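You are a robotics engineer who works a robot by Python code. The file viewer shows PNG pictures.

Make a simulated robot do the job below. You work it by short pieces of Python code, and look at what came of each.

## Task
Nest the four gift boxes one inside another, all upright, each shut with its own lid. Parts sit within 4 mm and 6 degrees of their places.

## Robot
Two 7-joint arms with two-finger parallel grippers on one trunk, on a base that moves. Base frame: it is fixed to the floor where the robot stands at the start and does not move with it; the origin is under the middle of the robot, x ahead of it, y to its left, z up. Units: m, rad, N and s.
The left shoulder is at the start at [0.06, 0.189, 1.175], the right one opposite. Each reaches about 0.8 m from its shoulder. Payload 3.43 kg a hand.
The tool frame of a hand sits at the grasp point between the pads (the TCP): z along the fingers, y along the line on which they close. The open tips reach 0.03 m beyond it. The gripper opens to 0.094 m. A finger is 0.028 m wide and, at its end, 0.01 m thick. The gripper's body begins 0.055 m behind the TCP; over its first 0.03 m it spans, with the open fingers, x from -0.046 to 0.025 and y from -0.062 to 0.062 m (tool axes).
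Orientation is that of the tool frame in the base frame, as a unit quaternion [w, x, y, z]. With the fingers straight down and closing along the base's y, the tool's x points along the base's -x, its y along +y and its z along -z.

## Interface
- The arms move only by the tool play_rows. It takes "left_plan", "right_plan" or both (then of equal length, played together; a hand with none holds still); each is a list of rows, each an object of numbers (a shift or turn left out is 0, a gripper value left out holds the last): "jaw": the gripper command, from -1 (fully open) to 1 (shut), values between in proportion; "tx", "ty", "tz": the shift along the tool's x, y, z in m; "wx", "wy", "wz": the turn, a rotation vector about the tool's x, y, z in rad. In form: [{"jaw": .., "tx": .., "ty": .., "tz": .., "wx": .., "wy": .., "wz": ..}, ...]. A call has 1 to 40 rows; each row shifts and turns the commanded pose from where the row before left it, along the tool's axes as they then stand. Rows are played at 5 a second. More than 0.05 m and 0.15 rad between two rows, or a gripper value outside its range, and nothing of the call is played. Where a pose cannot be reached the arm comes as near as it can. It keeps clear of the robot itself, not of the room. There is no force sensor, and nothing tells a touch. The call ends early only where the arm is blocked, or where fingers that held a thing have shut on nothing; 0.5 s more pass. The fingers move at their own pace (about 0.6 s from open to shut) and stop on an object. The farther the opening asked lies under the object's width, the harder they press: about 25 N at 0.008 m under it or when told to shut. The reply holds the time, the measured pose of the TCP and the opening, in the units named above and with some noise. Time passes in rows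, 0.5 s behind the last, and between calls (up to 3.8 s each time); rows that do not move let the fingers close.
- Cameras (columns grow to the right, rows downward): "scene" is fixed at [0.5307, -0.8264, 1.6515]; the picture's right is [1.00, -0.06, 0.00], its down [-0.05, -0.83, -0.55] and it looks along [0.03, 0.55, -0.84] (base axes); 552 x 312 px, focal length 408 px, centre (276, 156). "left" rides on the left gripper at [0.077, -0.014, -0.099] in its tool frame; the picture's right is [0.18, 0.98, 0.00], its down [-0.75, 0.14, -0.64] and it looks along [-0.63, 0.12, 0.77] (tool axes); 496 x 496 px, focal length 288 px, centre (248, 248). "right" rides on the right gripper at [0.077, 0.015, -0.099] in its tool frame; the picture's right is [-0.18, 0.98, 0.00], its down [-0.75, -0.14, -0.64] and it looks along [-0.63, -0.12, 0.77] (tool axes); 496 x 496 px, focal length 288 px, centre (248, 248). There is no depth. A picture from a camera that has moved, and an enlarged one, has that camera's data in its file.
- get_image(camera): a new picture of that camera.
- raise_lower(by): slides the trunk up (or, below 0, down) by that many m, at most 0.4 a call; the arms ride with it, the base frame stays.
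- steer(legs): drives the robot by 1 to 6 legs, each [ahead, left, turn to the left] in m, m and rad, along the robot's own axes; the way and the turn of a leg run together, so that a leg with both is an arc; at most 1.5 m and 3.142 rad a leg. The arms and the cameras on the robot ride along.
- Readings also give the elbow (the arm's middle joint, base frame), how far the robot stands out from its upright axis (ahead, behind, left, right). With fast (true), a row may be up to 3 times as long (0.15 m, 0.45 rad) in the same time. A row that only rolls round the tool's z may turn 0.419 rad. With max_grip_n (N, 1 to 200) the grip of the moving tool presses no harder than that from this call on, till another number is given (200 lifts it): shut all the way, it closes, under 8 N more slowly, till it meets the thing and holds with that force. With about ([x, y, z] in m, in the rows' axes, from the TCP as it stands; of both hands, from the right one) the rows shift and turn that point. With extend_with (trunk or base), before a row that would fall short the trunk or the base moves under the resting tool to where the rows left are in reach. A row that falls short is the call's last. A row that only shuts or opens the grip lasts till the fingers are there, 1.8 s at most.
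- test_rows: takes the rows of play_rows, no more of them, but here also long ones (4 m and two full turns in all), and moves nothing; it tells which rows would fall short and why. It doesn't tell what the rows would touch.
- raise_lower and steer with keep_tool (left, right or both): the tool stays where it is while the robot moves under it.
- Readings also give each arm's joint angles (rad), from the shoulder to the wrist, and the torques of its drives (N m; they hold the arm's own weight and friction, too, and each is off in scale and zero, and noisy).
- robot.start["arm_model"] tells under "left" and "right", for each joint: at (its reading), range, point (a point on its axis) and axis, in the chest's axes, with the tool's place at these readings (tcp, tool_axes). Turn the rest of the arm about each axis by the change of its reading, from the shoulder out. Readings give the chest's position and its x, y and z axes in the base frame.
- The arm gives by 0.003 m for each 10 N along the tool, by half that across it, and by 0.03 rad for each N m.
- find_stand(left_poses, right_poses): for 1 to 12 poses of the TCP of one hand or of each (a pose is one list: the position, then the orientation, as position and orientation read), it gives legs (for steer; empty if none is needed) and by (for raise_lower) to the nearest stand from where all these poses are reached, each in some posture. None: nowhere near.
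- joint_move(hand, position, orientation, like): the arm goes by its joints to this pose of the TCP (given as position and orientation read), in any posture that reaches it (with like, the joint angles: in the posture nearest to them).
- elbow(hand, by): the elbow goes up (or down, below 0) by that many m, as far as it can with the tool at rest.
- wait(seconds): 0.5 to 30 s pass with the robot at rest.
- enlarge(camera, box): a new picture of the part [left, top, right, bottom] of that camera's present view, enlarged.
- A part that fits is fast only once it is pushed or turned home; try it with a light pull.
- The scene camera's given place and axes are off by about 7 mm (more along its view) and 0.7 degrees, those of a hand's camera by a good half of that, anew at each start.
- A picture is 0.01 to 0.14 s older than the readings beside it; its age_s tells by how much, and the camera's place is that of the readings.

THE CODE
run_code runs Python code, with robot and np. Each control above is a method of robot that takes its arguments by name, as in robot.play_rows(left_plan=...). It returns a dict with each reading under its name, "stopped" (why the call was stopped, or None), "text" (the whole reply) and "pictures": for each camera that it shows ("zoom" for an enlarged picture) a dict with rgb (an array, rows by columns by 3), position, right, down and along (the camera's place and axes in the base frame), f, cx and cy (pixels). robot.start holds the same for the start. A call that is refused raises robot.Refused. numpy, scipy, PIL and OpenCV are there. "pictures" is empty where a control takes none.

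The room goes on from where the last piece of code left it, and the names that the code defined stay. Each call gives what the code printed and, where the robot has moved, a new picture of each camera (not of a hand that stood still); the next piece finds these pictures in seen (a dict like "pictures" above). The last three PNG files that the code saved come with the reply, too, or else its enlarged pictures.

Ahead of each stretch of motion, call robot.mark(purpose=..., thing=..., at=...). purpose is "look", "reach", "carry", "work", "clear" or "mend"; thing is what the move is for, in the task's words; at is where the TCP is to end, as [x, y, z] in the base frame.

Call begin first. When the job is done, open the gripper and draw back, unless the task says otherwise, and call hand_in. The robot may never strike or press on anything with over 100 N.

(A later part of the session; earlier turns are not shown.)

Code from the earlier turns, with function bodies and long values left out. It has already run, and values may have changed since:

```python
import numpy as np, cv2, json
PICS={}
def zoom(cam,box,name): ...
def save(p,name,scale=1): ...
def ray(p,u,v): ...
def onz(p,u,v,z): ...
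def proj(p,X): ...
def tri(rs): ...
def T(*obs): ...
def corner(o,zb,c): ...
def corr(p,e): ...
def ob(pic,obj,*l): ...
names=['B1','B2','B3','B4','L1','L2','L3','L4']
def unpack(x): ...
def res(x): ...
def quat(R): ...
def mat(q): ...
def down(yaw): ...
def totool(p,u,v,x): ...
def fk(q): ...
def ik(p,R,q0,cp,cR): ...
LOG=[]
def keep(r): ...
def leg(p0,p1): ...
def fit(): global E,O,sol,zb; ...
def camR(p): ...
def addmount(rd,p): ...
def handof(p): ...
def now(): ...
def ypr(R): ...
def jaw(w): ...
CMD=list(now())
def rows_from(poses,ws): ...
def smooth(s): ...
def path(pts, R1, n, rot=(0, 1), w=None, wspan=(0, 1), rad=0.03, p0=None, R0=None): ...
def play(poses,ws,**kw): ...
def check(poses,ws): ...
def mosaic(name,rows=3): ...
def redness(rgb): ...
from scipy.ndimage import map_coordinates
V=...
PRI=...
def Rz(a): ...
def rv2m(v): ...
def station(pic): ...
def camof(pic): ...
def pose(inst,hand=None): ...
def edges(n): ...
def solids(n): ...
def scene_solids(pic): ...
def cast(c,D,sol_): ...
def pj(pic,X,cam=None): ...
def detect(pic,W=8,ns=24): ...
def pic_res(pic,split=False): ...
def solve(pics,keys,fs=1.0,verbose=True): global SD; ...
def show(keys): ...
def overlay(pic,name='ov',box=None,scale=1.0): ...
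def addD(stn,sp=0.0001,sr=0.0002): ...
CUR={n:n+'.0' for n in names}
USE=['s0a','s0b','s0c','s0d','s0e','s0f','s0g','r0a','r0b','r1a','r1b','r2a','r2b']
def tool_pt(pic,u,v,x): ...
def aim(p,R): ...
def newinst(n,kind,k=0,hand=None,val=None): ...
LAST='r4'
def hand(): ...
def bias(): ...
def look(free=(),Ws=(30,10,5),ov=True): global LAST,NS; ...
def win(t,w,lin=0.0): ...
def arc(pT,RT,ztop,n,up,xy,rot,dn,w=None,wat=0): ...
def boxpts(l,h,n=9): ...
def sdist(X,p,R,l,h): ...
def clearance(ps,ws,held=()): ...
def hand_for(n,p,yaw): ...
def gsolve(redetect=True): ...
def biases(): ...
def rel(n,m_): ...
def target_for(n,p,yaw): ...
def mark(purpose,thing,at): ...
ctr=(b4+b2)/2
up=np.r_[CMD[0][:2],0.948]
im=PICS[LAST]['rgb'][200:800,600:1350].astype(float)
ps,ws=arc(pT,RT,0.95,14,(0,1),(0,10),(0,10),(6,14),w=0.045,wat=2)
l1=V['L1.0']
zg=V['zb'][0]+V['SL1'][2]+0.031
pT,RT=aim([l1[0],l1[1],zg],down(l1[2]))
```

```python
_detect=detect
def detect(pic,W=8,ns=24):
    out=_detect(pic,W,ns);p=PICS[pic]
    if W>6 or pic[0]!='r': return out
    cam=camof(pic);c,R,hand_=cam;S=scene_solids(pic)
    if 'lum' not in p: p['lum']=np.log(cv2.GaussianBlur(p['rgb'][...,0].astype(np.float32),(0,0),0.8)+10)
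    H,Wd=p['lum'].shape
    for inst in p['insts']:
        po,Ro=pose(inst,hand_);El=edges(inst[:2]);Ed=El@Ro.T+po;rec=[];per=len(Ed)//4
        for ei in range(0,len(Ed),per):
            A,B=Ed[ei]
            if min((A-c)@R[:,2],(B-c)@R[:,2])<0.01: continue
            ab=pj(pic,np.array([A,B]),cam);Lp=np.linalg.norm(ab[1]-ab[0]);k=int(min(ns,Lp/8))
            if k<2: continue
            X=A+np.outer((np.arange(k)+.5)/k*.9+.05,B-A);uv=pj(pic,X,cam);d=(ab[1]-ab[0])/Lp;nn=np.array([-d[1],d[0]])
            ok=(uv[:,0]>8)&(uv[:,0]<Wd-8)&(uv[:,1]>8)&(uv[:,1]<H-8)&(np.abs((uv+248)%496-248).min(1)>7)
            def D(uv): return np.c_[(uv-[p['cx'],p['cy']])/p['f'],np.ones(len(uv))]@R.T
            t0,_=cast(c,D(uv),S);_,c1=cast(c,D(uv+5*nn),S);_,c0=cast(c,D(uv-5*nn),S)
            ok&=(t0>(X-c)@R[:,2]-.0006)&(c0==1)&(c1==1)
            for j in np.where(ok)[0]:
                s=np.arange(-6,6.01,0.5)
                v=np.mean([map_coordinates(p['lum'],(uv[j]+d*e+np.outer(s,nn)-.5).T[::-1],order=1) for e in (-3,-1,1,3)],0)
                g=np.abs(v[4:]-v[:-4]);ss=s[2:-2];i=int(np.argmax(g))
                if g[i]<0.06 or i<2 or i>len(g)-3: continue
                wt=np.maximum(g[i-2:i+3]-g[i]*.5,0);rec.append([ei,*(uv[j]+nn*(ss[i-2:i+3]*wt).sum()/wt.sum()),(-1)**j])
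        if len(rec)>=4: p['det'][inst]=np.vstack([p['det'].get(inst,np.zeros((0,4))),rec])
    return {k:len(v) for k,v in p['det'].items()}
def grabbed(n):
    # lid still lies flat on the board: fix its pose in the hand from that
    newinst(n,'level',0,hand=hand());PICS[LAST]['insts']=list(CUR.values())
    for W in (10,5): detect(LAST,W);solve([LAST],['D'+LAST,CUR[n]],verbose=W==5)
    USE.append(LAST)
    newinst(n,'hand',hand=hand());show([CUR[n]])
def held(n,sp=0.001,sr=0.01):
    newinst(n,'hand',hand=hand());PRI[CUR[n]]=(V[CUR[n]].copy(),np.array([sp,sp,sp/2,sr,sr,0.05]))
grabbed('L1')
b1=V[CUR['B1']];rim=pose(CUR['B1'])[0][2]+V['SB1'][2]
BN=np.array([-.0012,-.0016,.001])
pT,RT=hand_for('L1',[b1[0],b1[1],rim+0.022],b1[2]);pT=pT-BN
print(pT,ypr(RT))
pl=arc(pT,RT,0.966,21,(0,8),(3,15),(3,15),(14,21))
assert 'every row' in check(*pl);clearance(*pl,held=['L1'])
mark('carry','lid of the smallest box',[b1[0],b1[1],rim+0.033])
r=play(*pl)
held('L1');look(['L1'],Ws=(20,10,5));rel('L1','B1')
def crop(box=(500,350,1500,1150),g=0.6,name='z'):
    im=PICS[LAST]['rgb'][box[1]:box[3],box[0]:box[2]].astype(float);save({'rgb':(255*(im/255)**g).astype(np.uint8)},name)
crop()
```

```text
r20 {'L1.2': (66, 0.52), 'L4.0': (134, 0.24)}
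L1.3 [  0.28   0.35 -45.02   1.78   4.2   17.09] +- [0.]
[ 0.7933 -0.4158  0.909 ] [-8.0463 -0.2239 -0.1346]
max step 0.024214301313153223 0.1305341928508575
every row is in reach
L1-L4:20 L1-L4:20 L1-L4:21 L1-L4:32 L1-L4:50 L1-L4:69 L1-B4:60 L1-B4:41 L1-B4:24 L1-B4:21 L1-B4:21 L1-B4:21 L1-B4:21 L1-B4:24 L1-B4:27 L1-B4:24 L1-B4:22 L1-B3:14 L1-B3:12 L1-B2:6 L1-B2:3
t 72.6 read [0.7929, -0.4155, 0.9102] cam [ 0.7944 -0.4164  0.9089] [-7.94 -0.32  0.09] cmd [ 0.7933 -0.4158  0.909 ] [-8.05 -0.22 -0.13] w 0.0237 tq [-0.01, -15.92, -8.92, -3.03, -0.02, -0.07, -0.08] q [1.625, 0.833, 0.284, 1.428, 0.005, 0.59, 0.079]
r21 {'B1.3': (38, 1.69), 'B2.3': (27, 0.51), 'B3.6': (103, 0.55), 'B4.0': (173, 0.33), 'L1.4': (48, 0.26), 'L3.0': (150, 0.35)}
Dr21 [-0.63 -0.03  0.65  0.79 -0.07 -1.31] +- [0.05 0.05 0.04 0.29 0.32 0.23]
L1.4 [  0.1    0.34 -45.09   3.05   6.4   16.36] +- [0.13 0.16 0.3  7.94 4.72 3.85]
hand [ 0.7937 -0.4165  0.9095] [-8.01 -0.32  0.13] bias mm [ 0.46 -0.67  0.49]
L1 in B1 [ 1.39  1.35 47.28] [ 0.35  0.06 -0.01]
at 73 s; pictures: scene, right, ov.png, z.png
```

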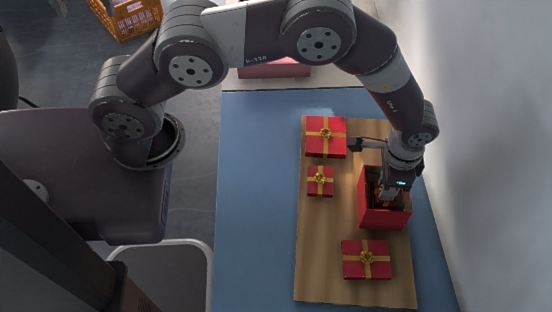

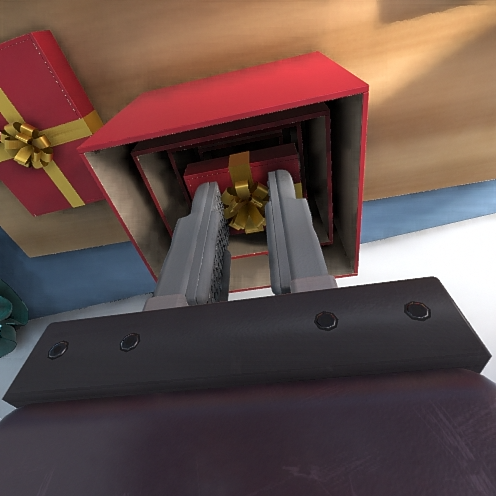

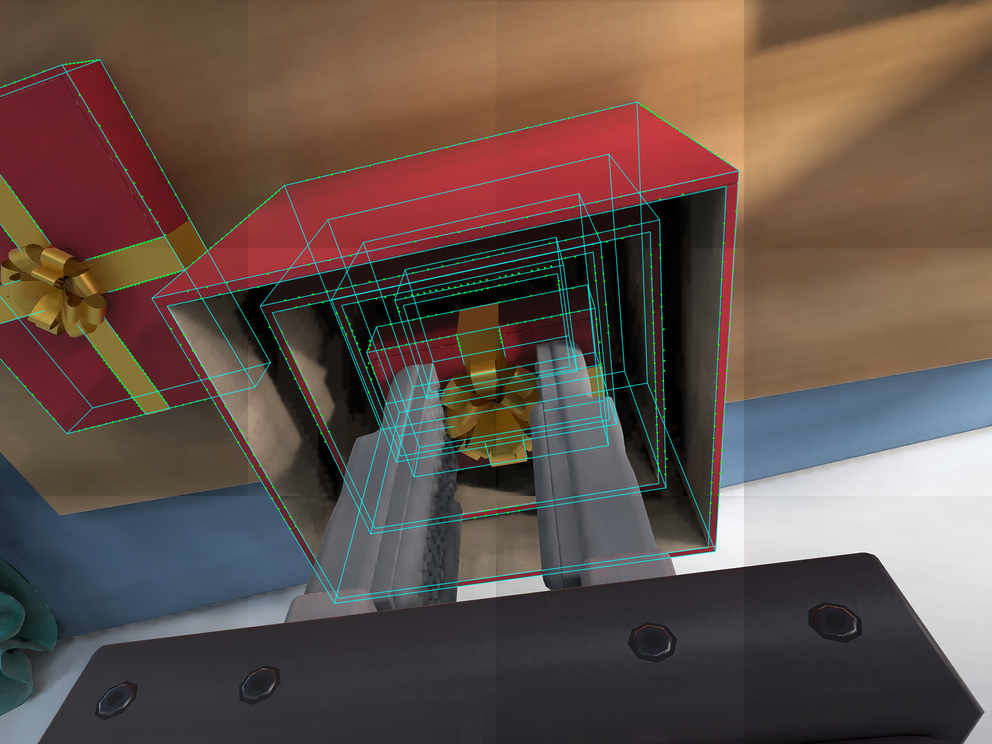

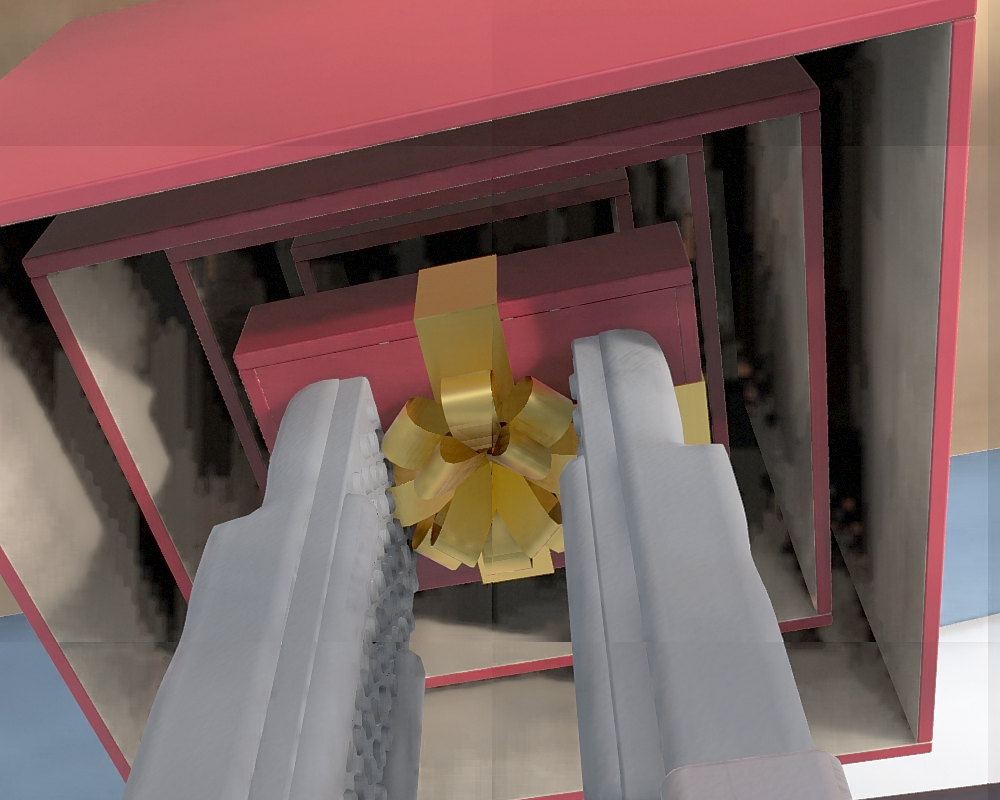

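```python
USE.append(LAST);gsolve();show(['zb','tf','Er','SL1',CUR['L1']]);rel('B1','B4');rel('L1','B1')
def lid_to(n,b,gap,dxy=(0,0)):
    v=V[CUR[b]];rim=pose(CUR[b])[0][2]+V['S'+b][2]
    cur=pose(CUR[n],hand())[1];yaw=np.arctan2(cur[1,0],cur[0,0]);yaw=v[2]+np.pi*np.round((yaw-v[2])/np.pi)
    return target_for(n,[v[0]+dxy[0],v[1]+dxy[1],rim+gap],yaw)
def shift_to(n,b,gap,dxy=(0,0)):
    v=V[CUR[b]];rim=pose(CUR[b])[0][2]+V['S'+b][2]
    return CMD[0]+np.array([v[0]+dxy[0],v[1]+dxy[1],rim+gap])-pose(CUR[n],hand())[0]
pT=shift_to('L1','B1',0.0025,(0.0005,0));print(pT-CMD[0])
ps,ws=path([pT],CMD[1],5)
r=play(ps,ws)
look([],Ws=(20,10,5),ov=False);rel('L1','B1');crop()
```

```text
r18 {'B1.3': (110, 0.27), 'B2.3': (92, 0.53), 'B3.6': (100, 0.3), 'B4.0': (144, 0.4), 'L2.0': (154, 0.19), 'L4.0': (49, 0.23)}
r19 {'L1.0': (58, 0.29), 'L4.0': (138, 0.29)}
r20 {'L1.2': (66, 0.4), 'L4.0': (134, 0.26)}
r21 {'B1.3': (40, 1.46), 'B2.3': (26, 0.65), 'B3.6': (103, 0.37), 'B4.0': (173, 0.31), 'L1.4': (47, 0.28), 'L3.0': (150, 0.28)}
zb [807.71] +- [0.43]
tf [3.1] +- [0.05]
Er [ 1.05  1.4  -0.05 -2.32 -2.89  0.  ] +- [0.19 0.28 0.36 0.24 0.84 0.97]
SL1 [39.6  55.86 14.83] +- [0.11 0.09 0.1 ]
L1.4 [  0.08   0.26 -45.11   2.57   2.12  16.31] +- [0.25 0.26 0.39 7.99 5.2  4.08]
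B1 in B4 [-0.42  1.72  9.3 ] [0.  0.  0.2]
L1 in B1 [ 1.42  1.23 47.38] [ 0.31 -0.19 -0.02]
[-0.0011 -0.001  -0.019 ]
t 74.1 read [0.7921, -0.4162, 0.8925] cam [ 0.7917 -0.4176  0.8898] [-8.11 -0.25  0.22] cmd [ 0.7922 -0.4168  0.89  ] [-8.05 -0.22 -0.13] w 0.0237 tq [-0.26, -14.84, -8.83, -3.05, -0.12, -0.03, -0.05] q [1.628, 0.866, 0.302, 1.414, 0.007, 0.553, 0.073]
r22 {'B2.3': (42, 0.6), 'B3.6': (91, 0.39), 'B4.0': (152, 0.23), 'L1.4': (31, 0.46), 'L3.0': (133, 0.27)}
Dr22 [-0.43 -0.45  1.07 -0.96 -0.71  1.18] +- [0.05 0.05 0.04 0.29 0.32 0.23]
hand [ 0.7914 -0.418   0.891 ] [-8.04 -0.29  0.16] bias mm [-0.85 -1.21  0.98]
L1 in B1 [-0.77 -0.65 28.86] [ 0.35 -0.15 -0.05]
at 74 s; pictures: scene, right, z.png
```

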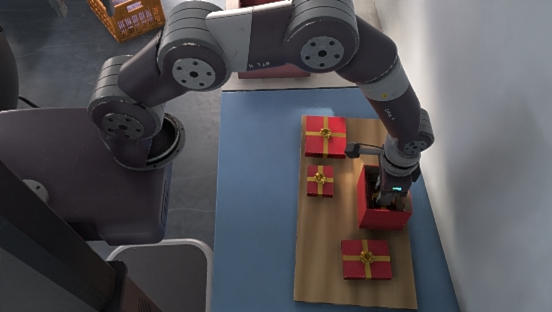

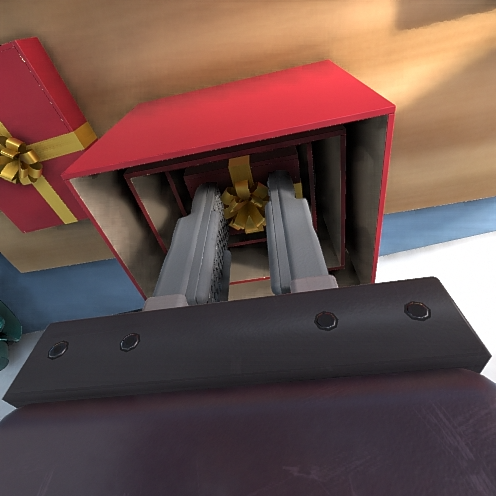

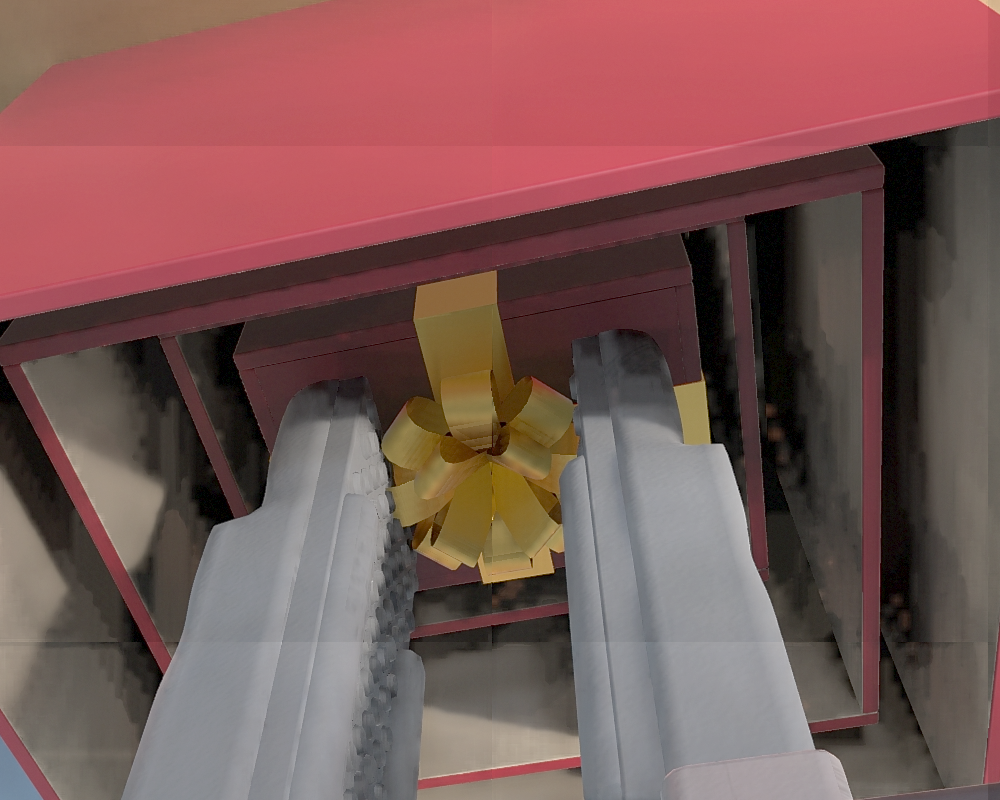

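```python
pA=shift_to('L1','B1',0.002);pB=shift_to('L1','B1',-0.004);print(pA-CMD[0])
pA[:2]=CMD[0][:2]+0.85*(pA[:2]-CMD[0][:2]);pB[:2]=pA[:2]
ps=[(pA+(pB-pA)*f,CMD[1]) for f in (0,.2,.45,.75,1)]
r=play(ps,[None]*5)
held('L1');look(['L1'],Ws=(20,10,5),ov=False);rel('L1','B1');crop()
```

```text
[ 0.0008  0.0006 -0.001 ]
t 75.3 read [0.792, -0.4166, 0.8839] cam [ 0.7916 -0.4186  0.884 ] [-7.97 -0.25  0.05] cmd [ 0.7929 -0.4164  0.883 ] [-8.05 -0.22 -0.13] w 0.0237 tq [0.29, -15.69, -8.93, -3.38, -0.02, -0.03, -0.11] q [1.628, 0.885, 0.304, 1.403, 0.007, 0.545, 0.073]
r23 {'B2.3': (35, 0.68), 'B3.6': (93, 0.8), 'B4.0': (146, 0.27), 'L1.5': (22, 0.22), 'L3.0': (126, 0.41)}
Dr23 [-0.06  1.19 -0.45  1.14 -0.36 -0.66] +- [0.04 0.04 0.03 0.29 0.31 0.23]
L1.5 [  0.05   0.22 -45.03   1.78   2.61  15.69] +- [0.27 0.21 0.36 9.26 9.56 6.95]
hand [ 0.7915 -0.4174  0.8836] [-8.01 -0.27  0.11] bias mm [-1.41 -1.    0.57]
L1 in B1 [-0.74 -0.03 21.52] [ 0.25 -0.11 -0.06]
at 75 s; pictures: scene, right, z.png
```

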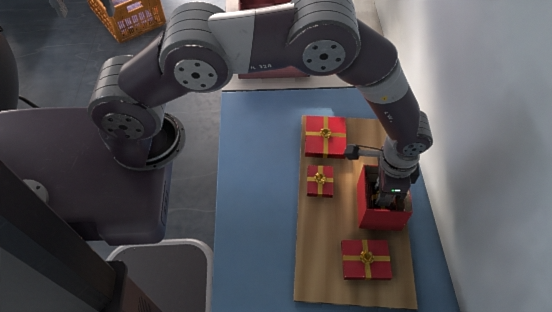

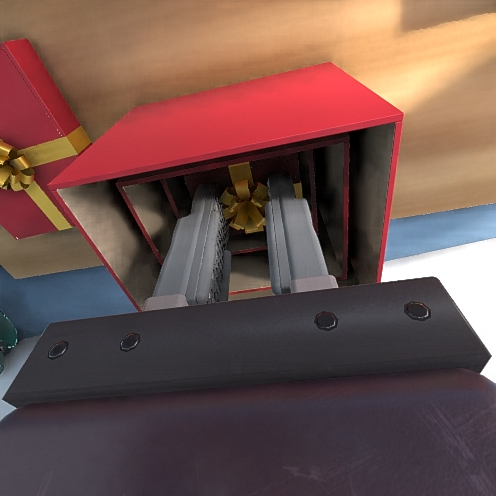

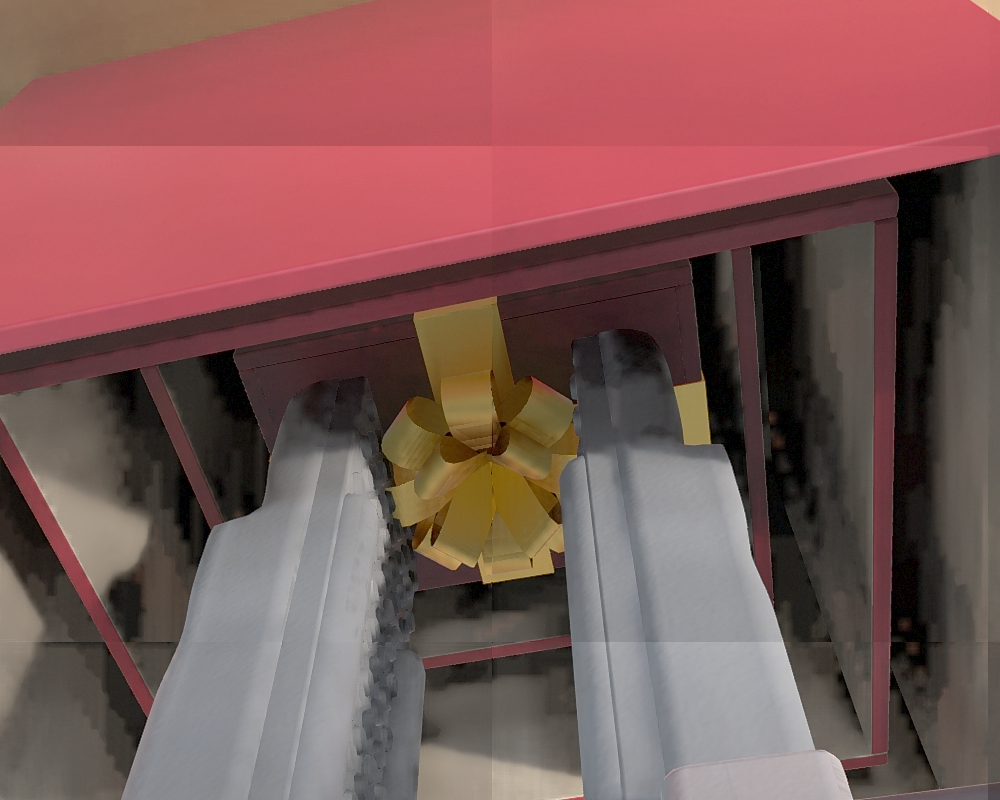

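```python
pB=shift_to('L1','B1',-0.015);pB[:2]=CMD[0][:2]+[0.0004,0]
mark('work','lid of the smallest box',pB)
r=play(*path([pB],CMD[1],5))
held('L1');look(['L1'],Ws=(20,10,5),ov=False);d=rel('L1','B1');print('engaged',V['SB1'][2]-d[2],'top over rim',d[2]+V['SL1'][2]-V['SB1'][2]);crop()
```

```text
t 76.7 read [0.7934, -0.4158, 0.8766] cam [ 0.7932 -0.4167  0.8741] [-8.06 -0.37  0.13] cmd [ 0.7933 -0.4164  0.8723] [-8.05 -0.22 -0.13] w 0.0237 tq [-0.02, -13.51, -7.39, -2.57, -0.07, -0.32, -0.11] q [1.623, 0.909, 0.305, 1.384, 0.0, 0.534, 0.082]
r24 {'B2.3': (32, 0.51), 'B3.6': (94, 0.9), 'B4.0': (136, 0.26), 'L3.0': (98, 0.31)}
Dr24 [-0.6   0.2   1.03 -1.11 -0.83  1.05] +- [0.04 0.04 0.03 0.3  0.31 0.23]
L1.6 [  0.05   0.22 -45.03   1.78   2.61  15.69] +- [ 1.    1.    0.5  10.   10.   49.39]
hand [ 0.7928 -0.4165  0.8753] [-8.   -0.42  0.07] bias mm [-0.59 -0.15  2.94]
L1 in B1 [ 0.49  0.95 13.22] [ 0.22 -0.26 -0.04]
engaged 0.01263169233749395 top over rim 0.0022010454094388496
at 77 s; pictures: scene, right, z.png
```

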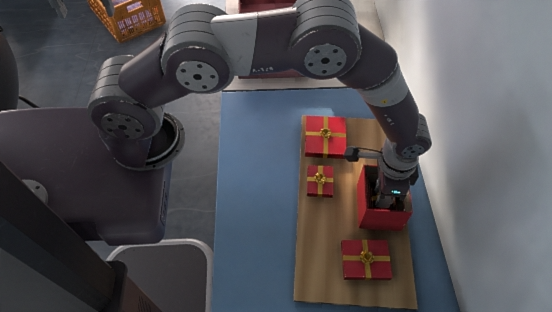

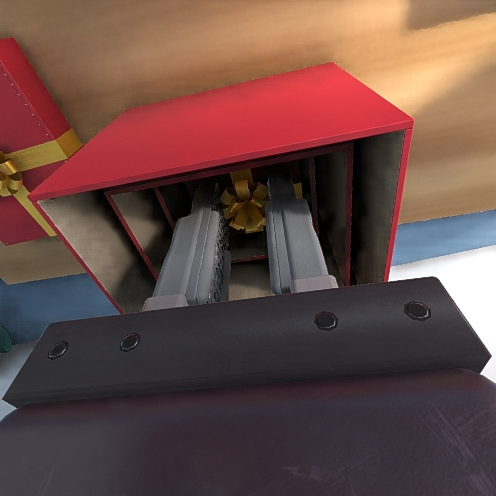

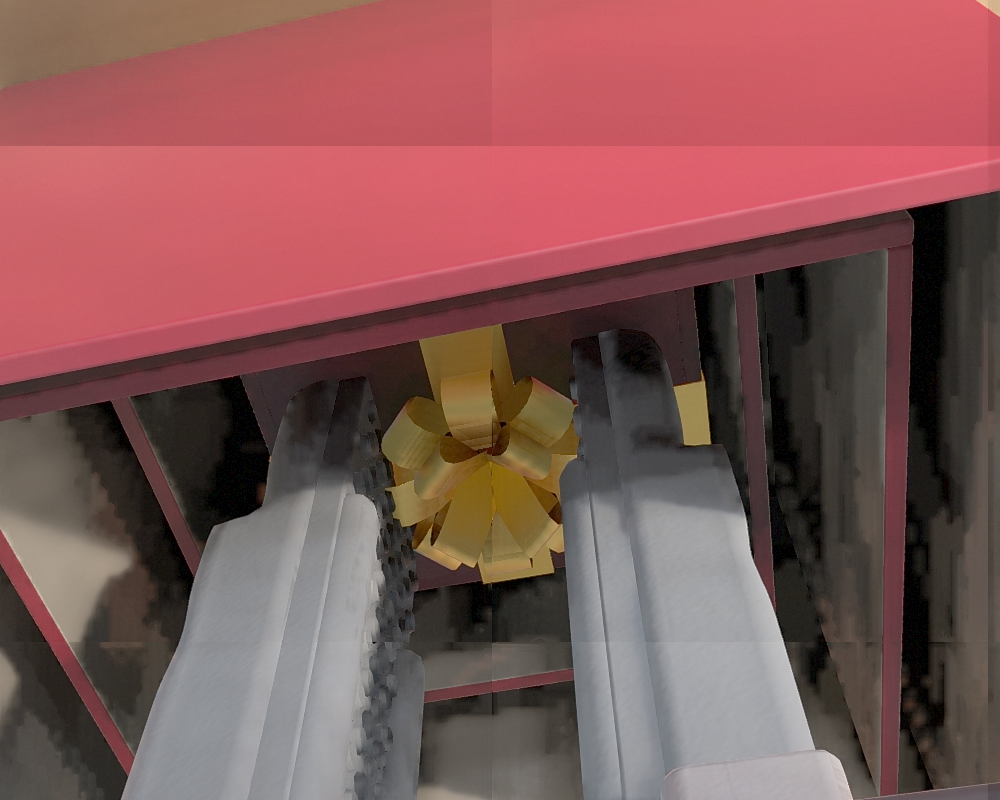

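```python
up=np.r_[CMD[0][:2]+[-0.0002,-0.001],0.95]
mark('clear','lid of the smallest box',up)
p1=np.r_[up[:2],CMD[0][2]+0.0018]
newinst('L1','free',hand=hand())
ps,ws=path([up],CMD[1],6,w=0.034,p0=p1)
r=play([(p1,CMD[1]),(p1,CMD[1])]+ps,[None,0.034]+ws)
look(['L1'],Ws=(20,10,5));USE.append(LAST);rel('L1','B1');rel('L1','B4');crop((600,200,1400,900))
```

```text
t 79.0 read [0.7923, -0.4164, 0.95] cam [ 0.7931 -0.4187  0.9507] [-8.03 -0.32 -0.03] cmd [ 0.7931 -0.4174  0.95  ] [-8.05 -0.22 -0.13] w 0.0338 tq [-0.32, -14.89, -9.34, -3.59, -0.03, 0.08, -0.04] q [1.627, 0.74, 0.271, 1.464, 0.002, 0.66, 0.077]
r25 {'B2.3': (113, 0.51), 'B3.6': (102, 0.33), 'B4.0': (183, 0.3), 'L1.7': (81, 0.32), 'L3.0': (211, 0.24)}
Dr25 [-0.72  0.8  -0.76 -0.67 -0.9   1.33] +- [0.07 0.07 0.06 0.31 0.34 0.23]
L1.7 [ 792.69 -416.58  832.6     2.04  -40.13 -123.17] +- [ 0.28  0.2   0.46 11.69 14.02  3.98]
hand [ 0.7925 -0.4179  0.9501] [-7.96 -0.37 -0.07] bias mm [-0.68 -0.53  0.06]
L1 in B1 [ 0.05  0.55 15.59] [ 0.4  -2.27 -0.  ]
L1 in B4 [-0.37  2.27 24.89] [ 0.4  -2.27  0.2 ]
at 79 s; pictures: scene, right, ov.png, z.png
```

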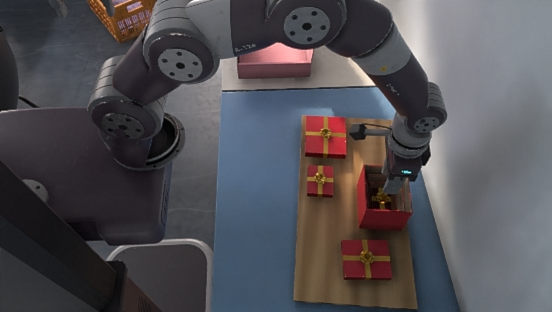

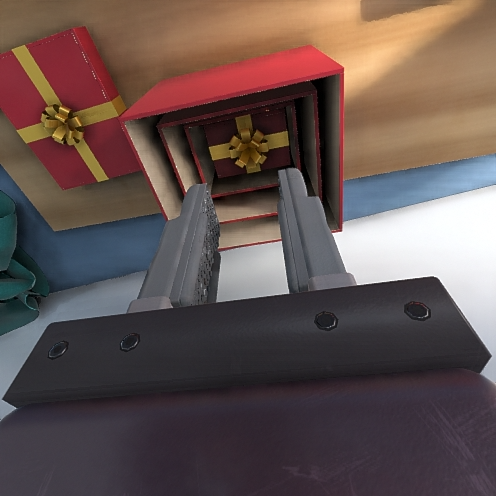

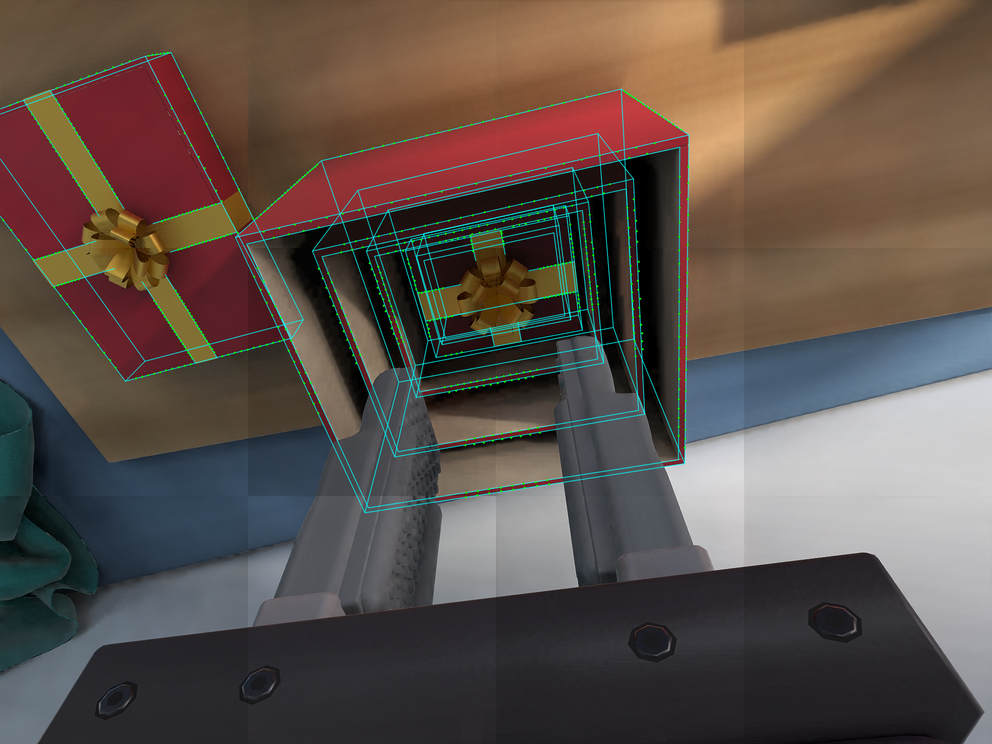

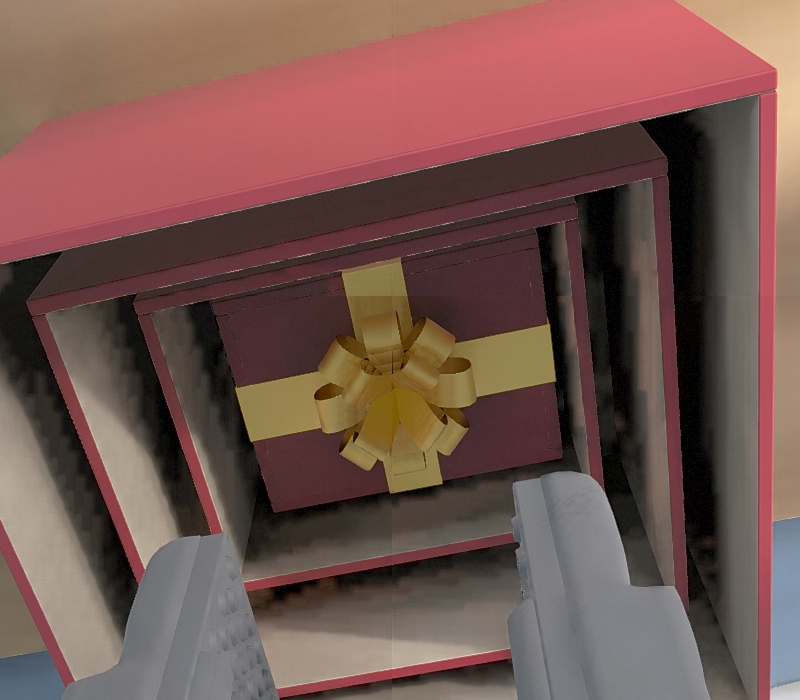

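```python
def scenelook(name,box=(340,160,432,232)):
    z=zoom('scene',list(box),name);z['insts']=list(CUR.values());z['hand']=hand();z['w']=LOG[-1]['right_grip_width'];return z
z=scenelook('s4a',(340,165,432,217))
for W in (8,4):
    detect('s4a',W);detect(LAST,5);solve([LAST,'s4a'],['D'+LAST,CUR['L1']])
show([CUR['L1']]);rel('L1','B1')
overlay('s4a','ov',scale=2);save({'rgb':(255*(z['rgb']/255)**.6).astype(np.uint8)},'z',2)
PRI[CUR['L1']]=(np.r_[V[CUR['L1']][:3],0,0,V[CUR['L1']][5]],np.array([.005,.005,.005,.001,.001,.1]))
solve([LAST,'s4a'],['D'+LAST,CUR['L1']]);show([CUR['L1'],'WL1','SL1']);rel('L1','B1')
overlay(LAST,'ov2',box=(780,380,1220,760),scale=2.2)
```

```text
r25 {'B2.3': (114, 0.53), 'B3.6': (103, 0.3), 'B4.0': (183, 0.31), 'L1.7': (83, 0.46), 'L3.0': (210, 0.24)}
s4a {'B2.3': (45, 0.69), 'B3.6': (59, 0.87), 'B4.0': (68, 0.33), 'L1.7': (21, 1.43)}
r25 {'B2.3': (114, 0.53), 'B3.6': (103, 0.29), 'B4.0': (183, 0.31), 'L1.7': (83, 0.48), 'L3.0': (210, 0.24)}
s4a {'B2.3': (46, 0.72), 'B3.6': (58, 0.87), 'B4.0': (68, 0.33), 'L1.7': (21, 1.32)}
L1.7 [ 793.33 -416.79  831.82   -5.15  -64.27 -123.62] +- [ 0.25  0.17  0.35 11.21 15.55  3.8 ]
L1 in B1 [ 0.72  0.42 14.82] [ 0.16 -3.69 -0.03]
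r25 {'B2.3': (114, 0.53), 'B3.6': (103, 0.29), 'B4.0': (183, 0.31), 'L1.7': (83, 0.6), 'L3.0': (210, 0.24)}
s4a {'B2.3': (46, 0.72), 'B3.6': (58, 0.87), 'B4.0': (68, 0.33), 'L1.7': (21, 2.37)}
L1.7 [ 792.32 -416.65  832.02   -0.06   -0.19 -123.58] +- [0.15 0.07 0.39 1.   1.   2.13]
WL1 [10.3] +- [0.]
SL1 [39.6  55.86 14.83] +- [0.]
L1 in B1 [-0.31  0.44 15.02] [-0.   -0.01 -0.03]
at 79 s; pictures: ov.png, z.png, ov2.png
```

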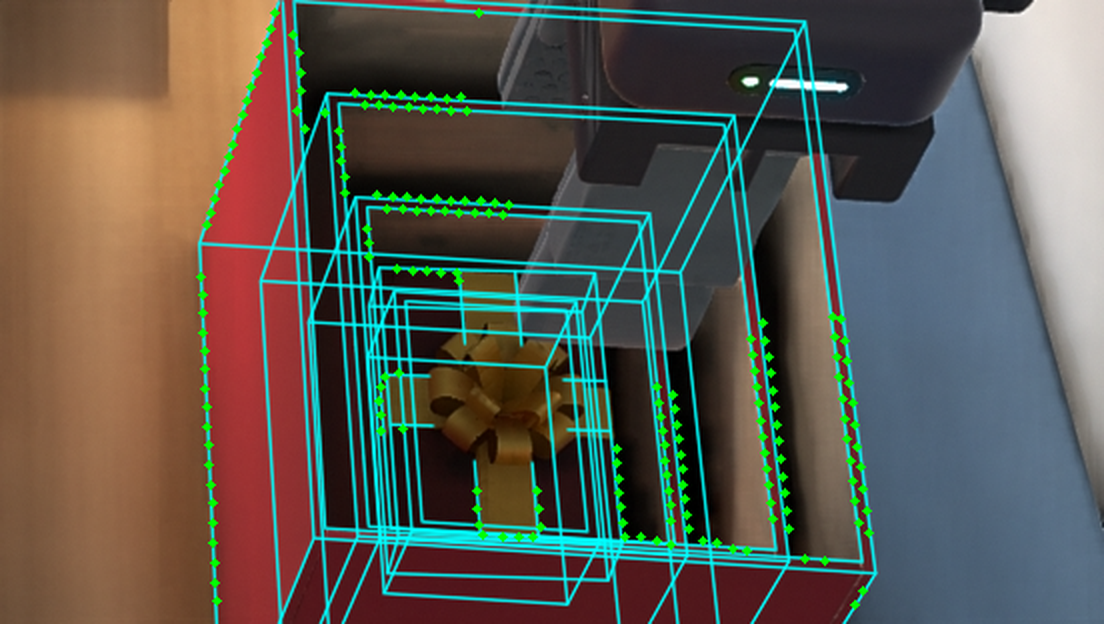

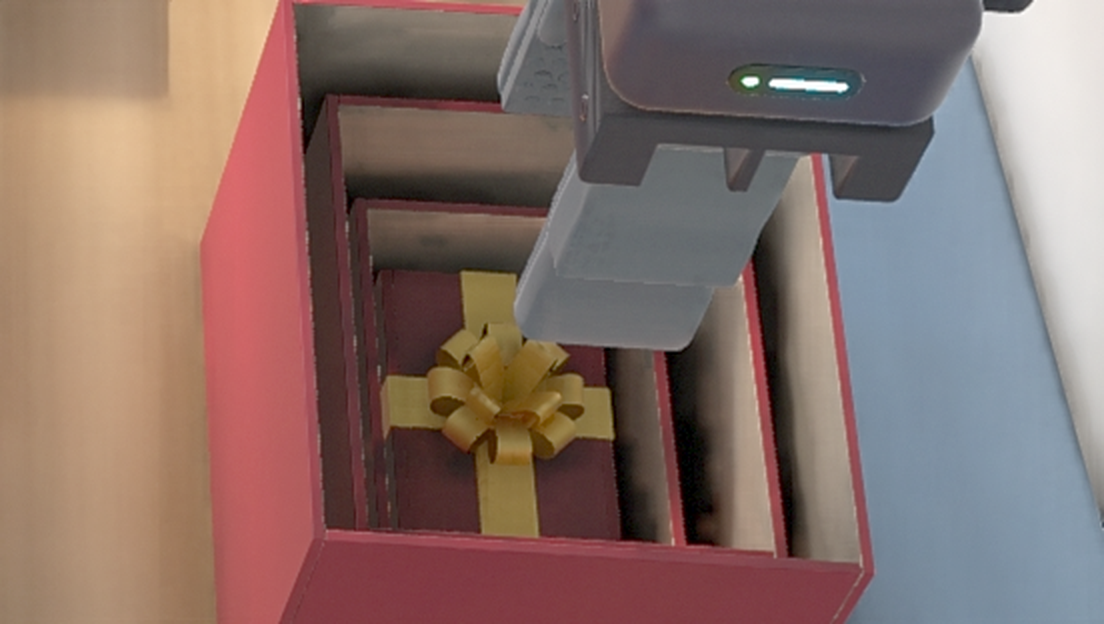

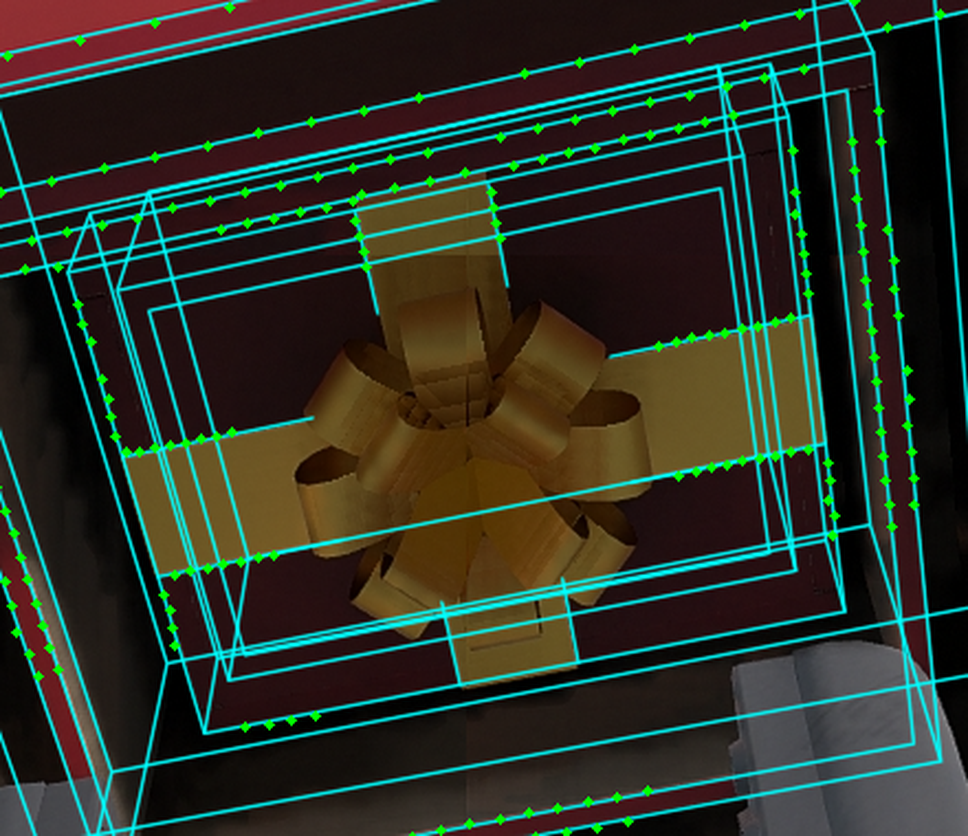

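```python
l2=V['L2.0'];zg=V['zb'][0]+V['SL2'][2]+0.0315
pT=np.array([l2[0]+.001,l2[1]+.0002,zg]);RT=down(l2[2])
ps,ws=arc(pT,RT,0.952,13,(0,1),(0,9),(0,9),(6,13),w=0.042,wat=2)
assert 'every row' in check(ps,ws);clearance(ps,ws)
mark('reach','lid of the second-smallest box',pT)
r=play(ps+[ps[-1]],ws+[0.0])
newinst('L2','level',0);look(['L2'],ov=False);grabbed('L2');overlay(LAST,scale=.5)
```

```text
max step 0.0238360382761485 0.001989597502568848
every row is in reach
finger-B4:32 finger-B4:26 finger-B4:22 finger-B4:22 finger-B4:23 finger-B4:35 finger-B4:50 finger-B4:62 finger-L2:44 finger-L2:24 finger-L2:7 finger-L2:6 finger-L2:1
t 83.0 read [0.6655, -0.3467, 0.856] cam [ 0.6649 -0.3483  0.8558] [-7.55 -0.13  0.27] cmd [ 0.6678 -0.3473  0.8558] [-7.23  0.   -0.  ] w 0.024 tq [0.39, -12.14, -7.31, -1.28, -0.09, -0.04, -0.04] q [1.442, 0.651, 0.56, 1.785, 0.023, 0.143, 0.234]
r26 {'L2.1': (114, 0.64), 'L3.0': (17, 0.94), 'L4.0': (107, 0.28)}
Dr26 [ 0.57  0.11 -0.59 -0.78 -0.11  0.61] +- [0.09 0.09 0.09 0.4  0.47 0.37]
L2.1 [ 666.59 -347.94 -126.99] +- [0.06 0.06 1.28]
hand [ 0.6655 -0.3482  0.8552] [-7.51 -0.13  0.23] bias mm [-2.25 -0.91 -0.57]
r26 {'L2.2': (114, 0.64), 'L3.0': (17, 0.94), 'L4.0': (107, 0.28)}
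L2.3 [  0.92   0.18 -47.49  -4.22   1.81   4.11] +- [0.]
at 83 s; pictures: scene, right, ov.png
```

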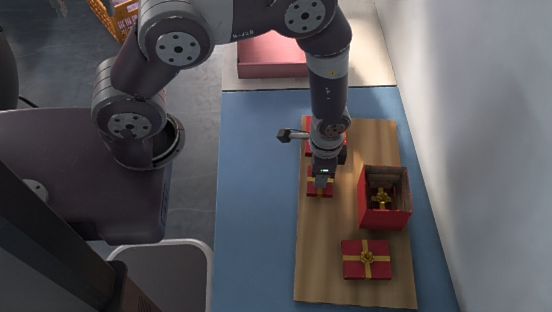

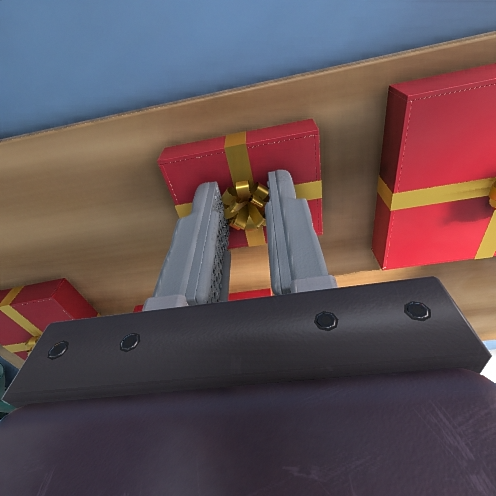

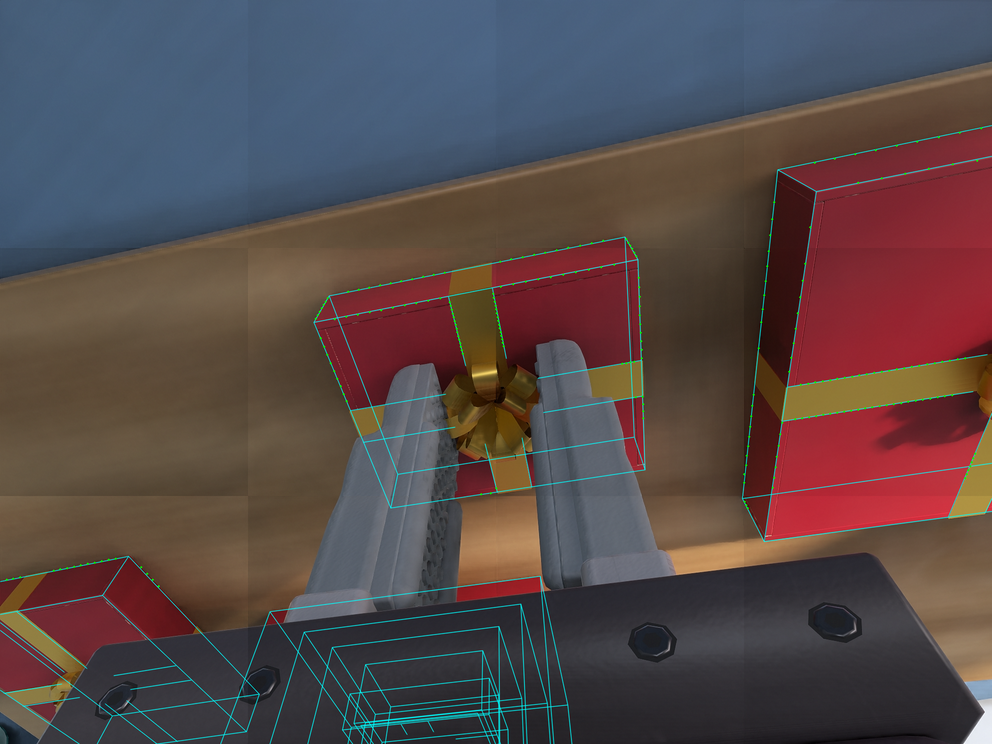

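```python
z=scenelook('s5a',(340,160,432,212));detect('s5a',5);USE.insert(0,'s5a')
gsolve();show(['zb','tf','Er','SL1','SL2']);rel('L1','B1');rel('B2','B4')
CUR['L2']='L2.2';newinst('L2','hand',hand=hand())
b2=V[CUR['B2']];rim=pose(CUR['B2'])[0][2]+V['SB2'][2]
BN=np.array([-.001,-.001,.001])
pT,RT=hand_for('L2',[b2[0]+.0004,b2[1],rim+0.004],b2[2]);pT=pT-BN
print(pT,ypr(RT))
pl=arc(pT,RT,0.966,21,(0,7),(4,13),(4,13),(12,21))
assert 'every row' in check(*pl);clearance(*pl,held=['L2'])
mark('carry','lid of the second-smallest box',[b2[0],b2[1],rim+0.034])
r=play(*pl)
held('L2');look(['L2'],Ws=(20,10,5));d=rel('L2','B2');print('gap',d[2]-V['SB2'][2])
crop()
```

```text
r20 {'L1.2': (66, 0.44), 'L4.0': (134, 0.26)}
r21 {'B1.3': (40, 1.35), 'B2.3': (26, 0.73), 'B3.6': (104, 0.48), 'B4.0': (173, 0.33), 'L1.4': (45, 0.25), 'L3.0': (150, 0.29)}
r25 {'B2.3': (115, 0.52), 'B3.6': (103, 0.32), 'B4.0': (183, 0.32), 'L1.7': (70, 0.43), 'L3.0': (210, 0.24)}
r26 {'L2.2': (115, 0.55), 'L3.0': (17, 0.53), 'L4.0': (107, 0.3)}
zb [807.67] +- [0.42]
tf [3.13] +- [0.04]
Er [ 1.09  1.31 -0.05 -2.59 -3.   -0.21] +- [0.19 0.28 0.35 0.23 0.81 0.95]
SL1 [39.66 55.93 14.77] +- [0.11 0.09 0.1 ]
SL2 [59.63 75.98 16.61] +- [0.09 0.1  0.07]
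L1 in B1 [ 0.09  0.34 14.02] [-0.01 -0.01 -0.09]
B2 in B4 [-0.47  0.43  6.27] [0.   0.   0.32]
[ 0.7927 -0.4177  0.9124] [-7.1705 -0.131   0.2309]
max step 0.023801010750742684 0.0006318375890459723
every row is in reach
L2-L4:33 L2-L4:33 L2-L4:36 L2-L4:48 L2-B4:51 L2-B4:40 L2-B4:28 L2-B4:19 L2-B4:19 L2-B4:19 L2-B4:19 L2-B4:19 L2-B4:21 L2-B4:18 L2-B4:14 L2-B4:13 L2-B3:8 L2-B3:4 L2-B3:4 L2-B3:4 L2-L1:3
t 87.6 read [0.7926, -0.4173, 0.9145] cam [ 0.7917 -0.4183  0.9135] [-6.99 -0.1   0.26] cmd [ 0.7927 -0.4177  0.9124] [-7.17 -0.13  0.23] w 0.024 tq [0.24, -15.08, -9.11, -3.39, -0.05, -0.05, -0.07] q [1.63, 0.803, 0.316, 1.417, 0.009, 0.6, 0.051]
r27 {'B3.6': (103, 0.6), 'B4.0': (171, 0.24), 'L2.5': (81, 0.35), 'L3.0': (170, 0.28)}
Dr27 [ 0.17 -0.44  0.64 -0.26 -1.15  0.14] +- [0.05 0.05 0.04 0.29 0.33 0.23]
L2.5 [  0.91   0.01 -47.3   -9.56  -7.85   2.  ] +- [0.13 0.08 0.15 3.72 4.53 1.81]
hand [ 0.792  -0.4187  0.9143] [-6.98 -0.16  0.24] bias mm [-0.7  -1.02  1.82]
L2 in B2 [ 0.74 -0.1  53.02] [-0.29 -0.58  0.07]
gap 0.005139281545142219
at 88 s; pictures: scene, right, ov.png, z.png
```

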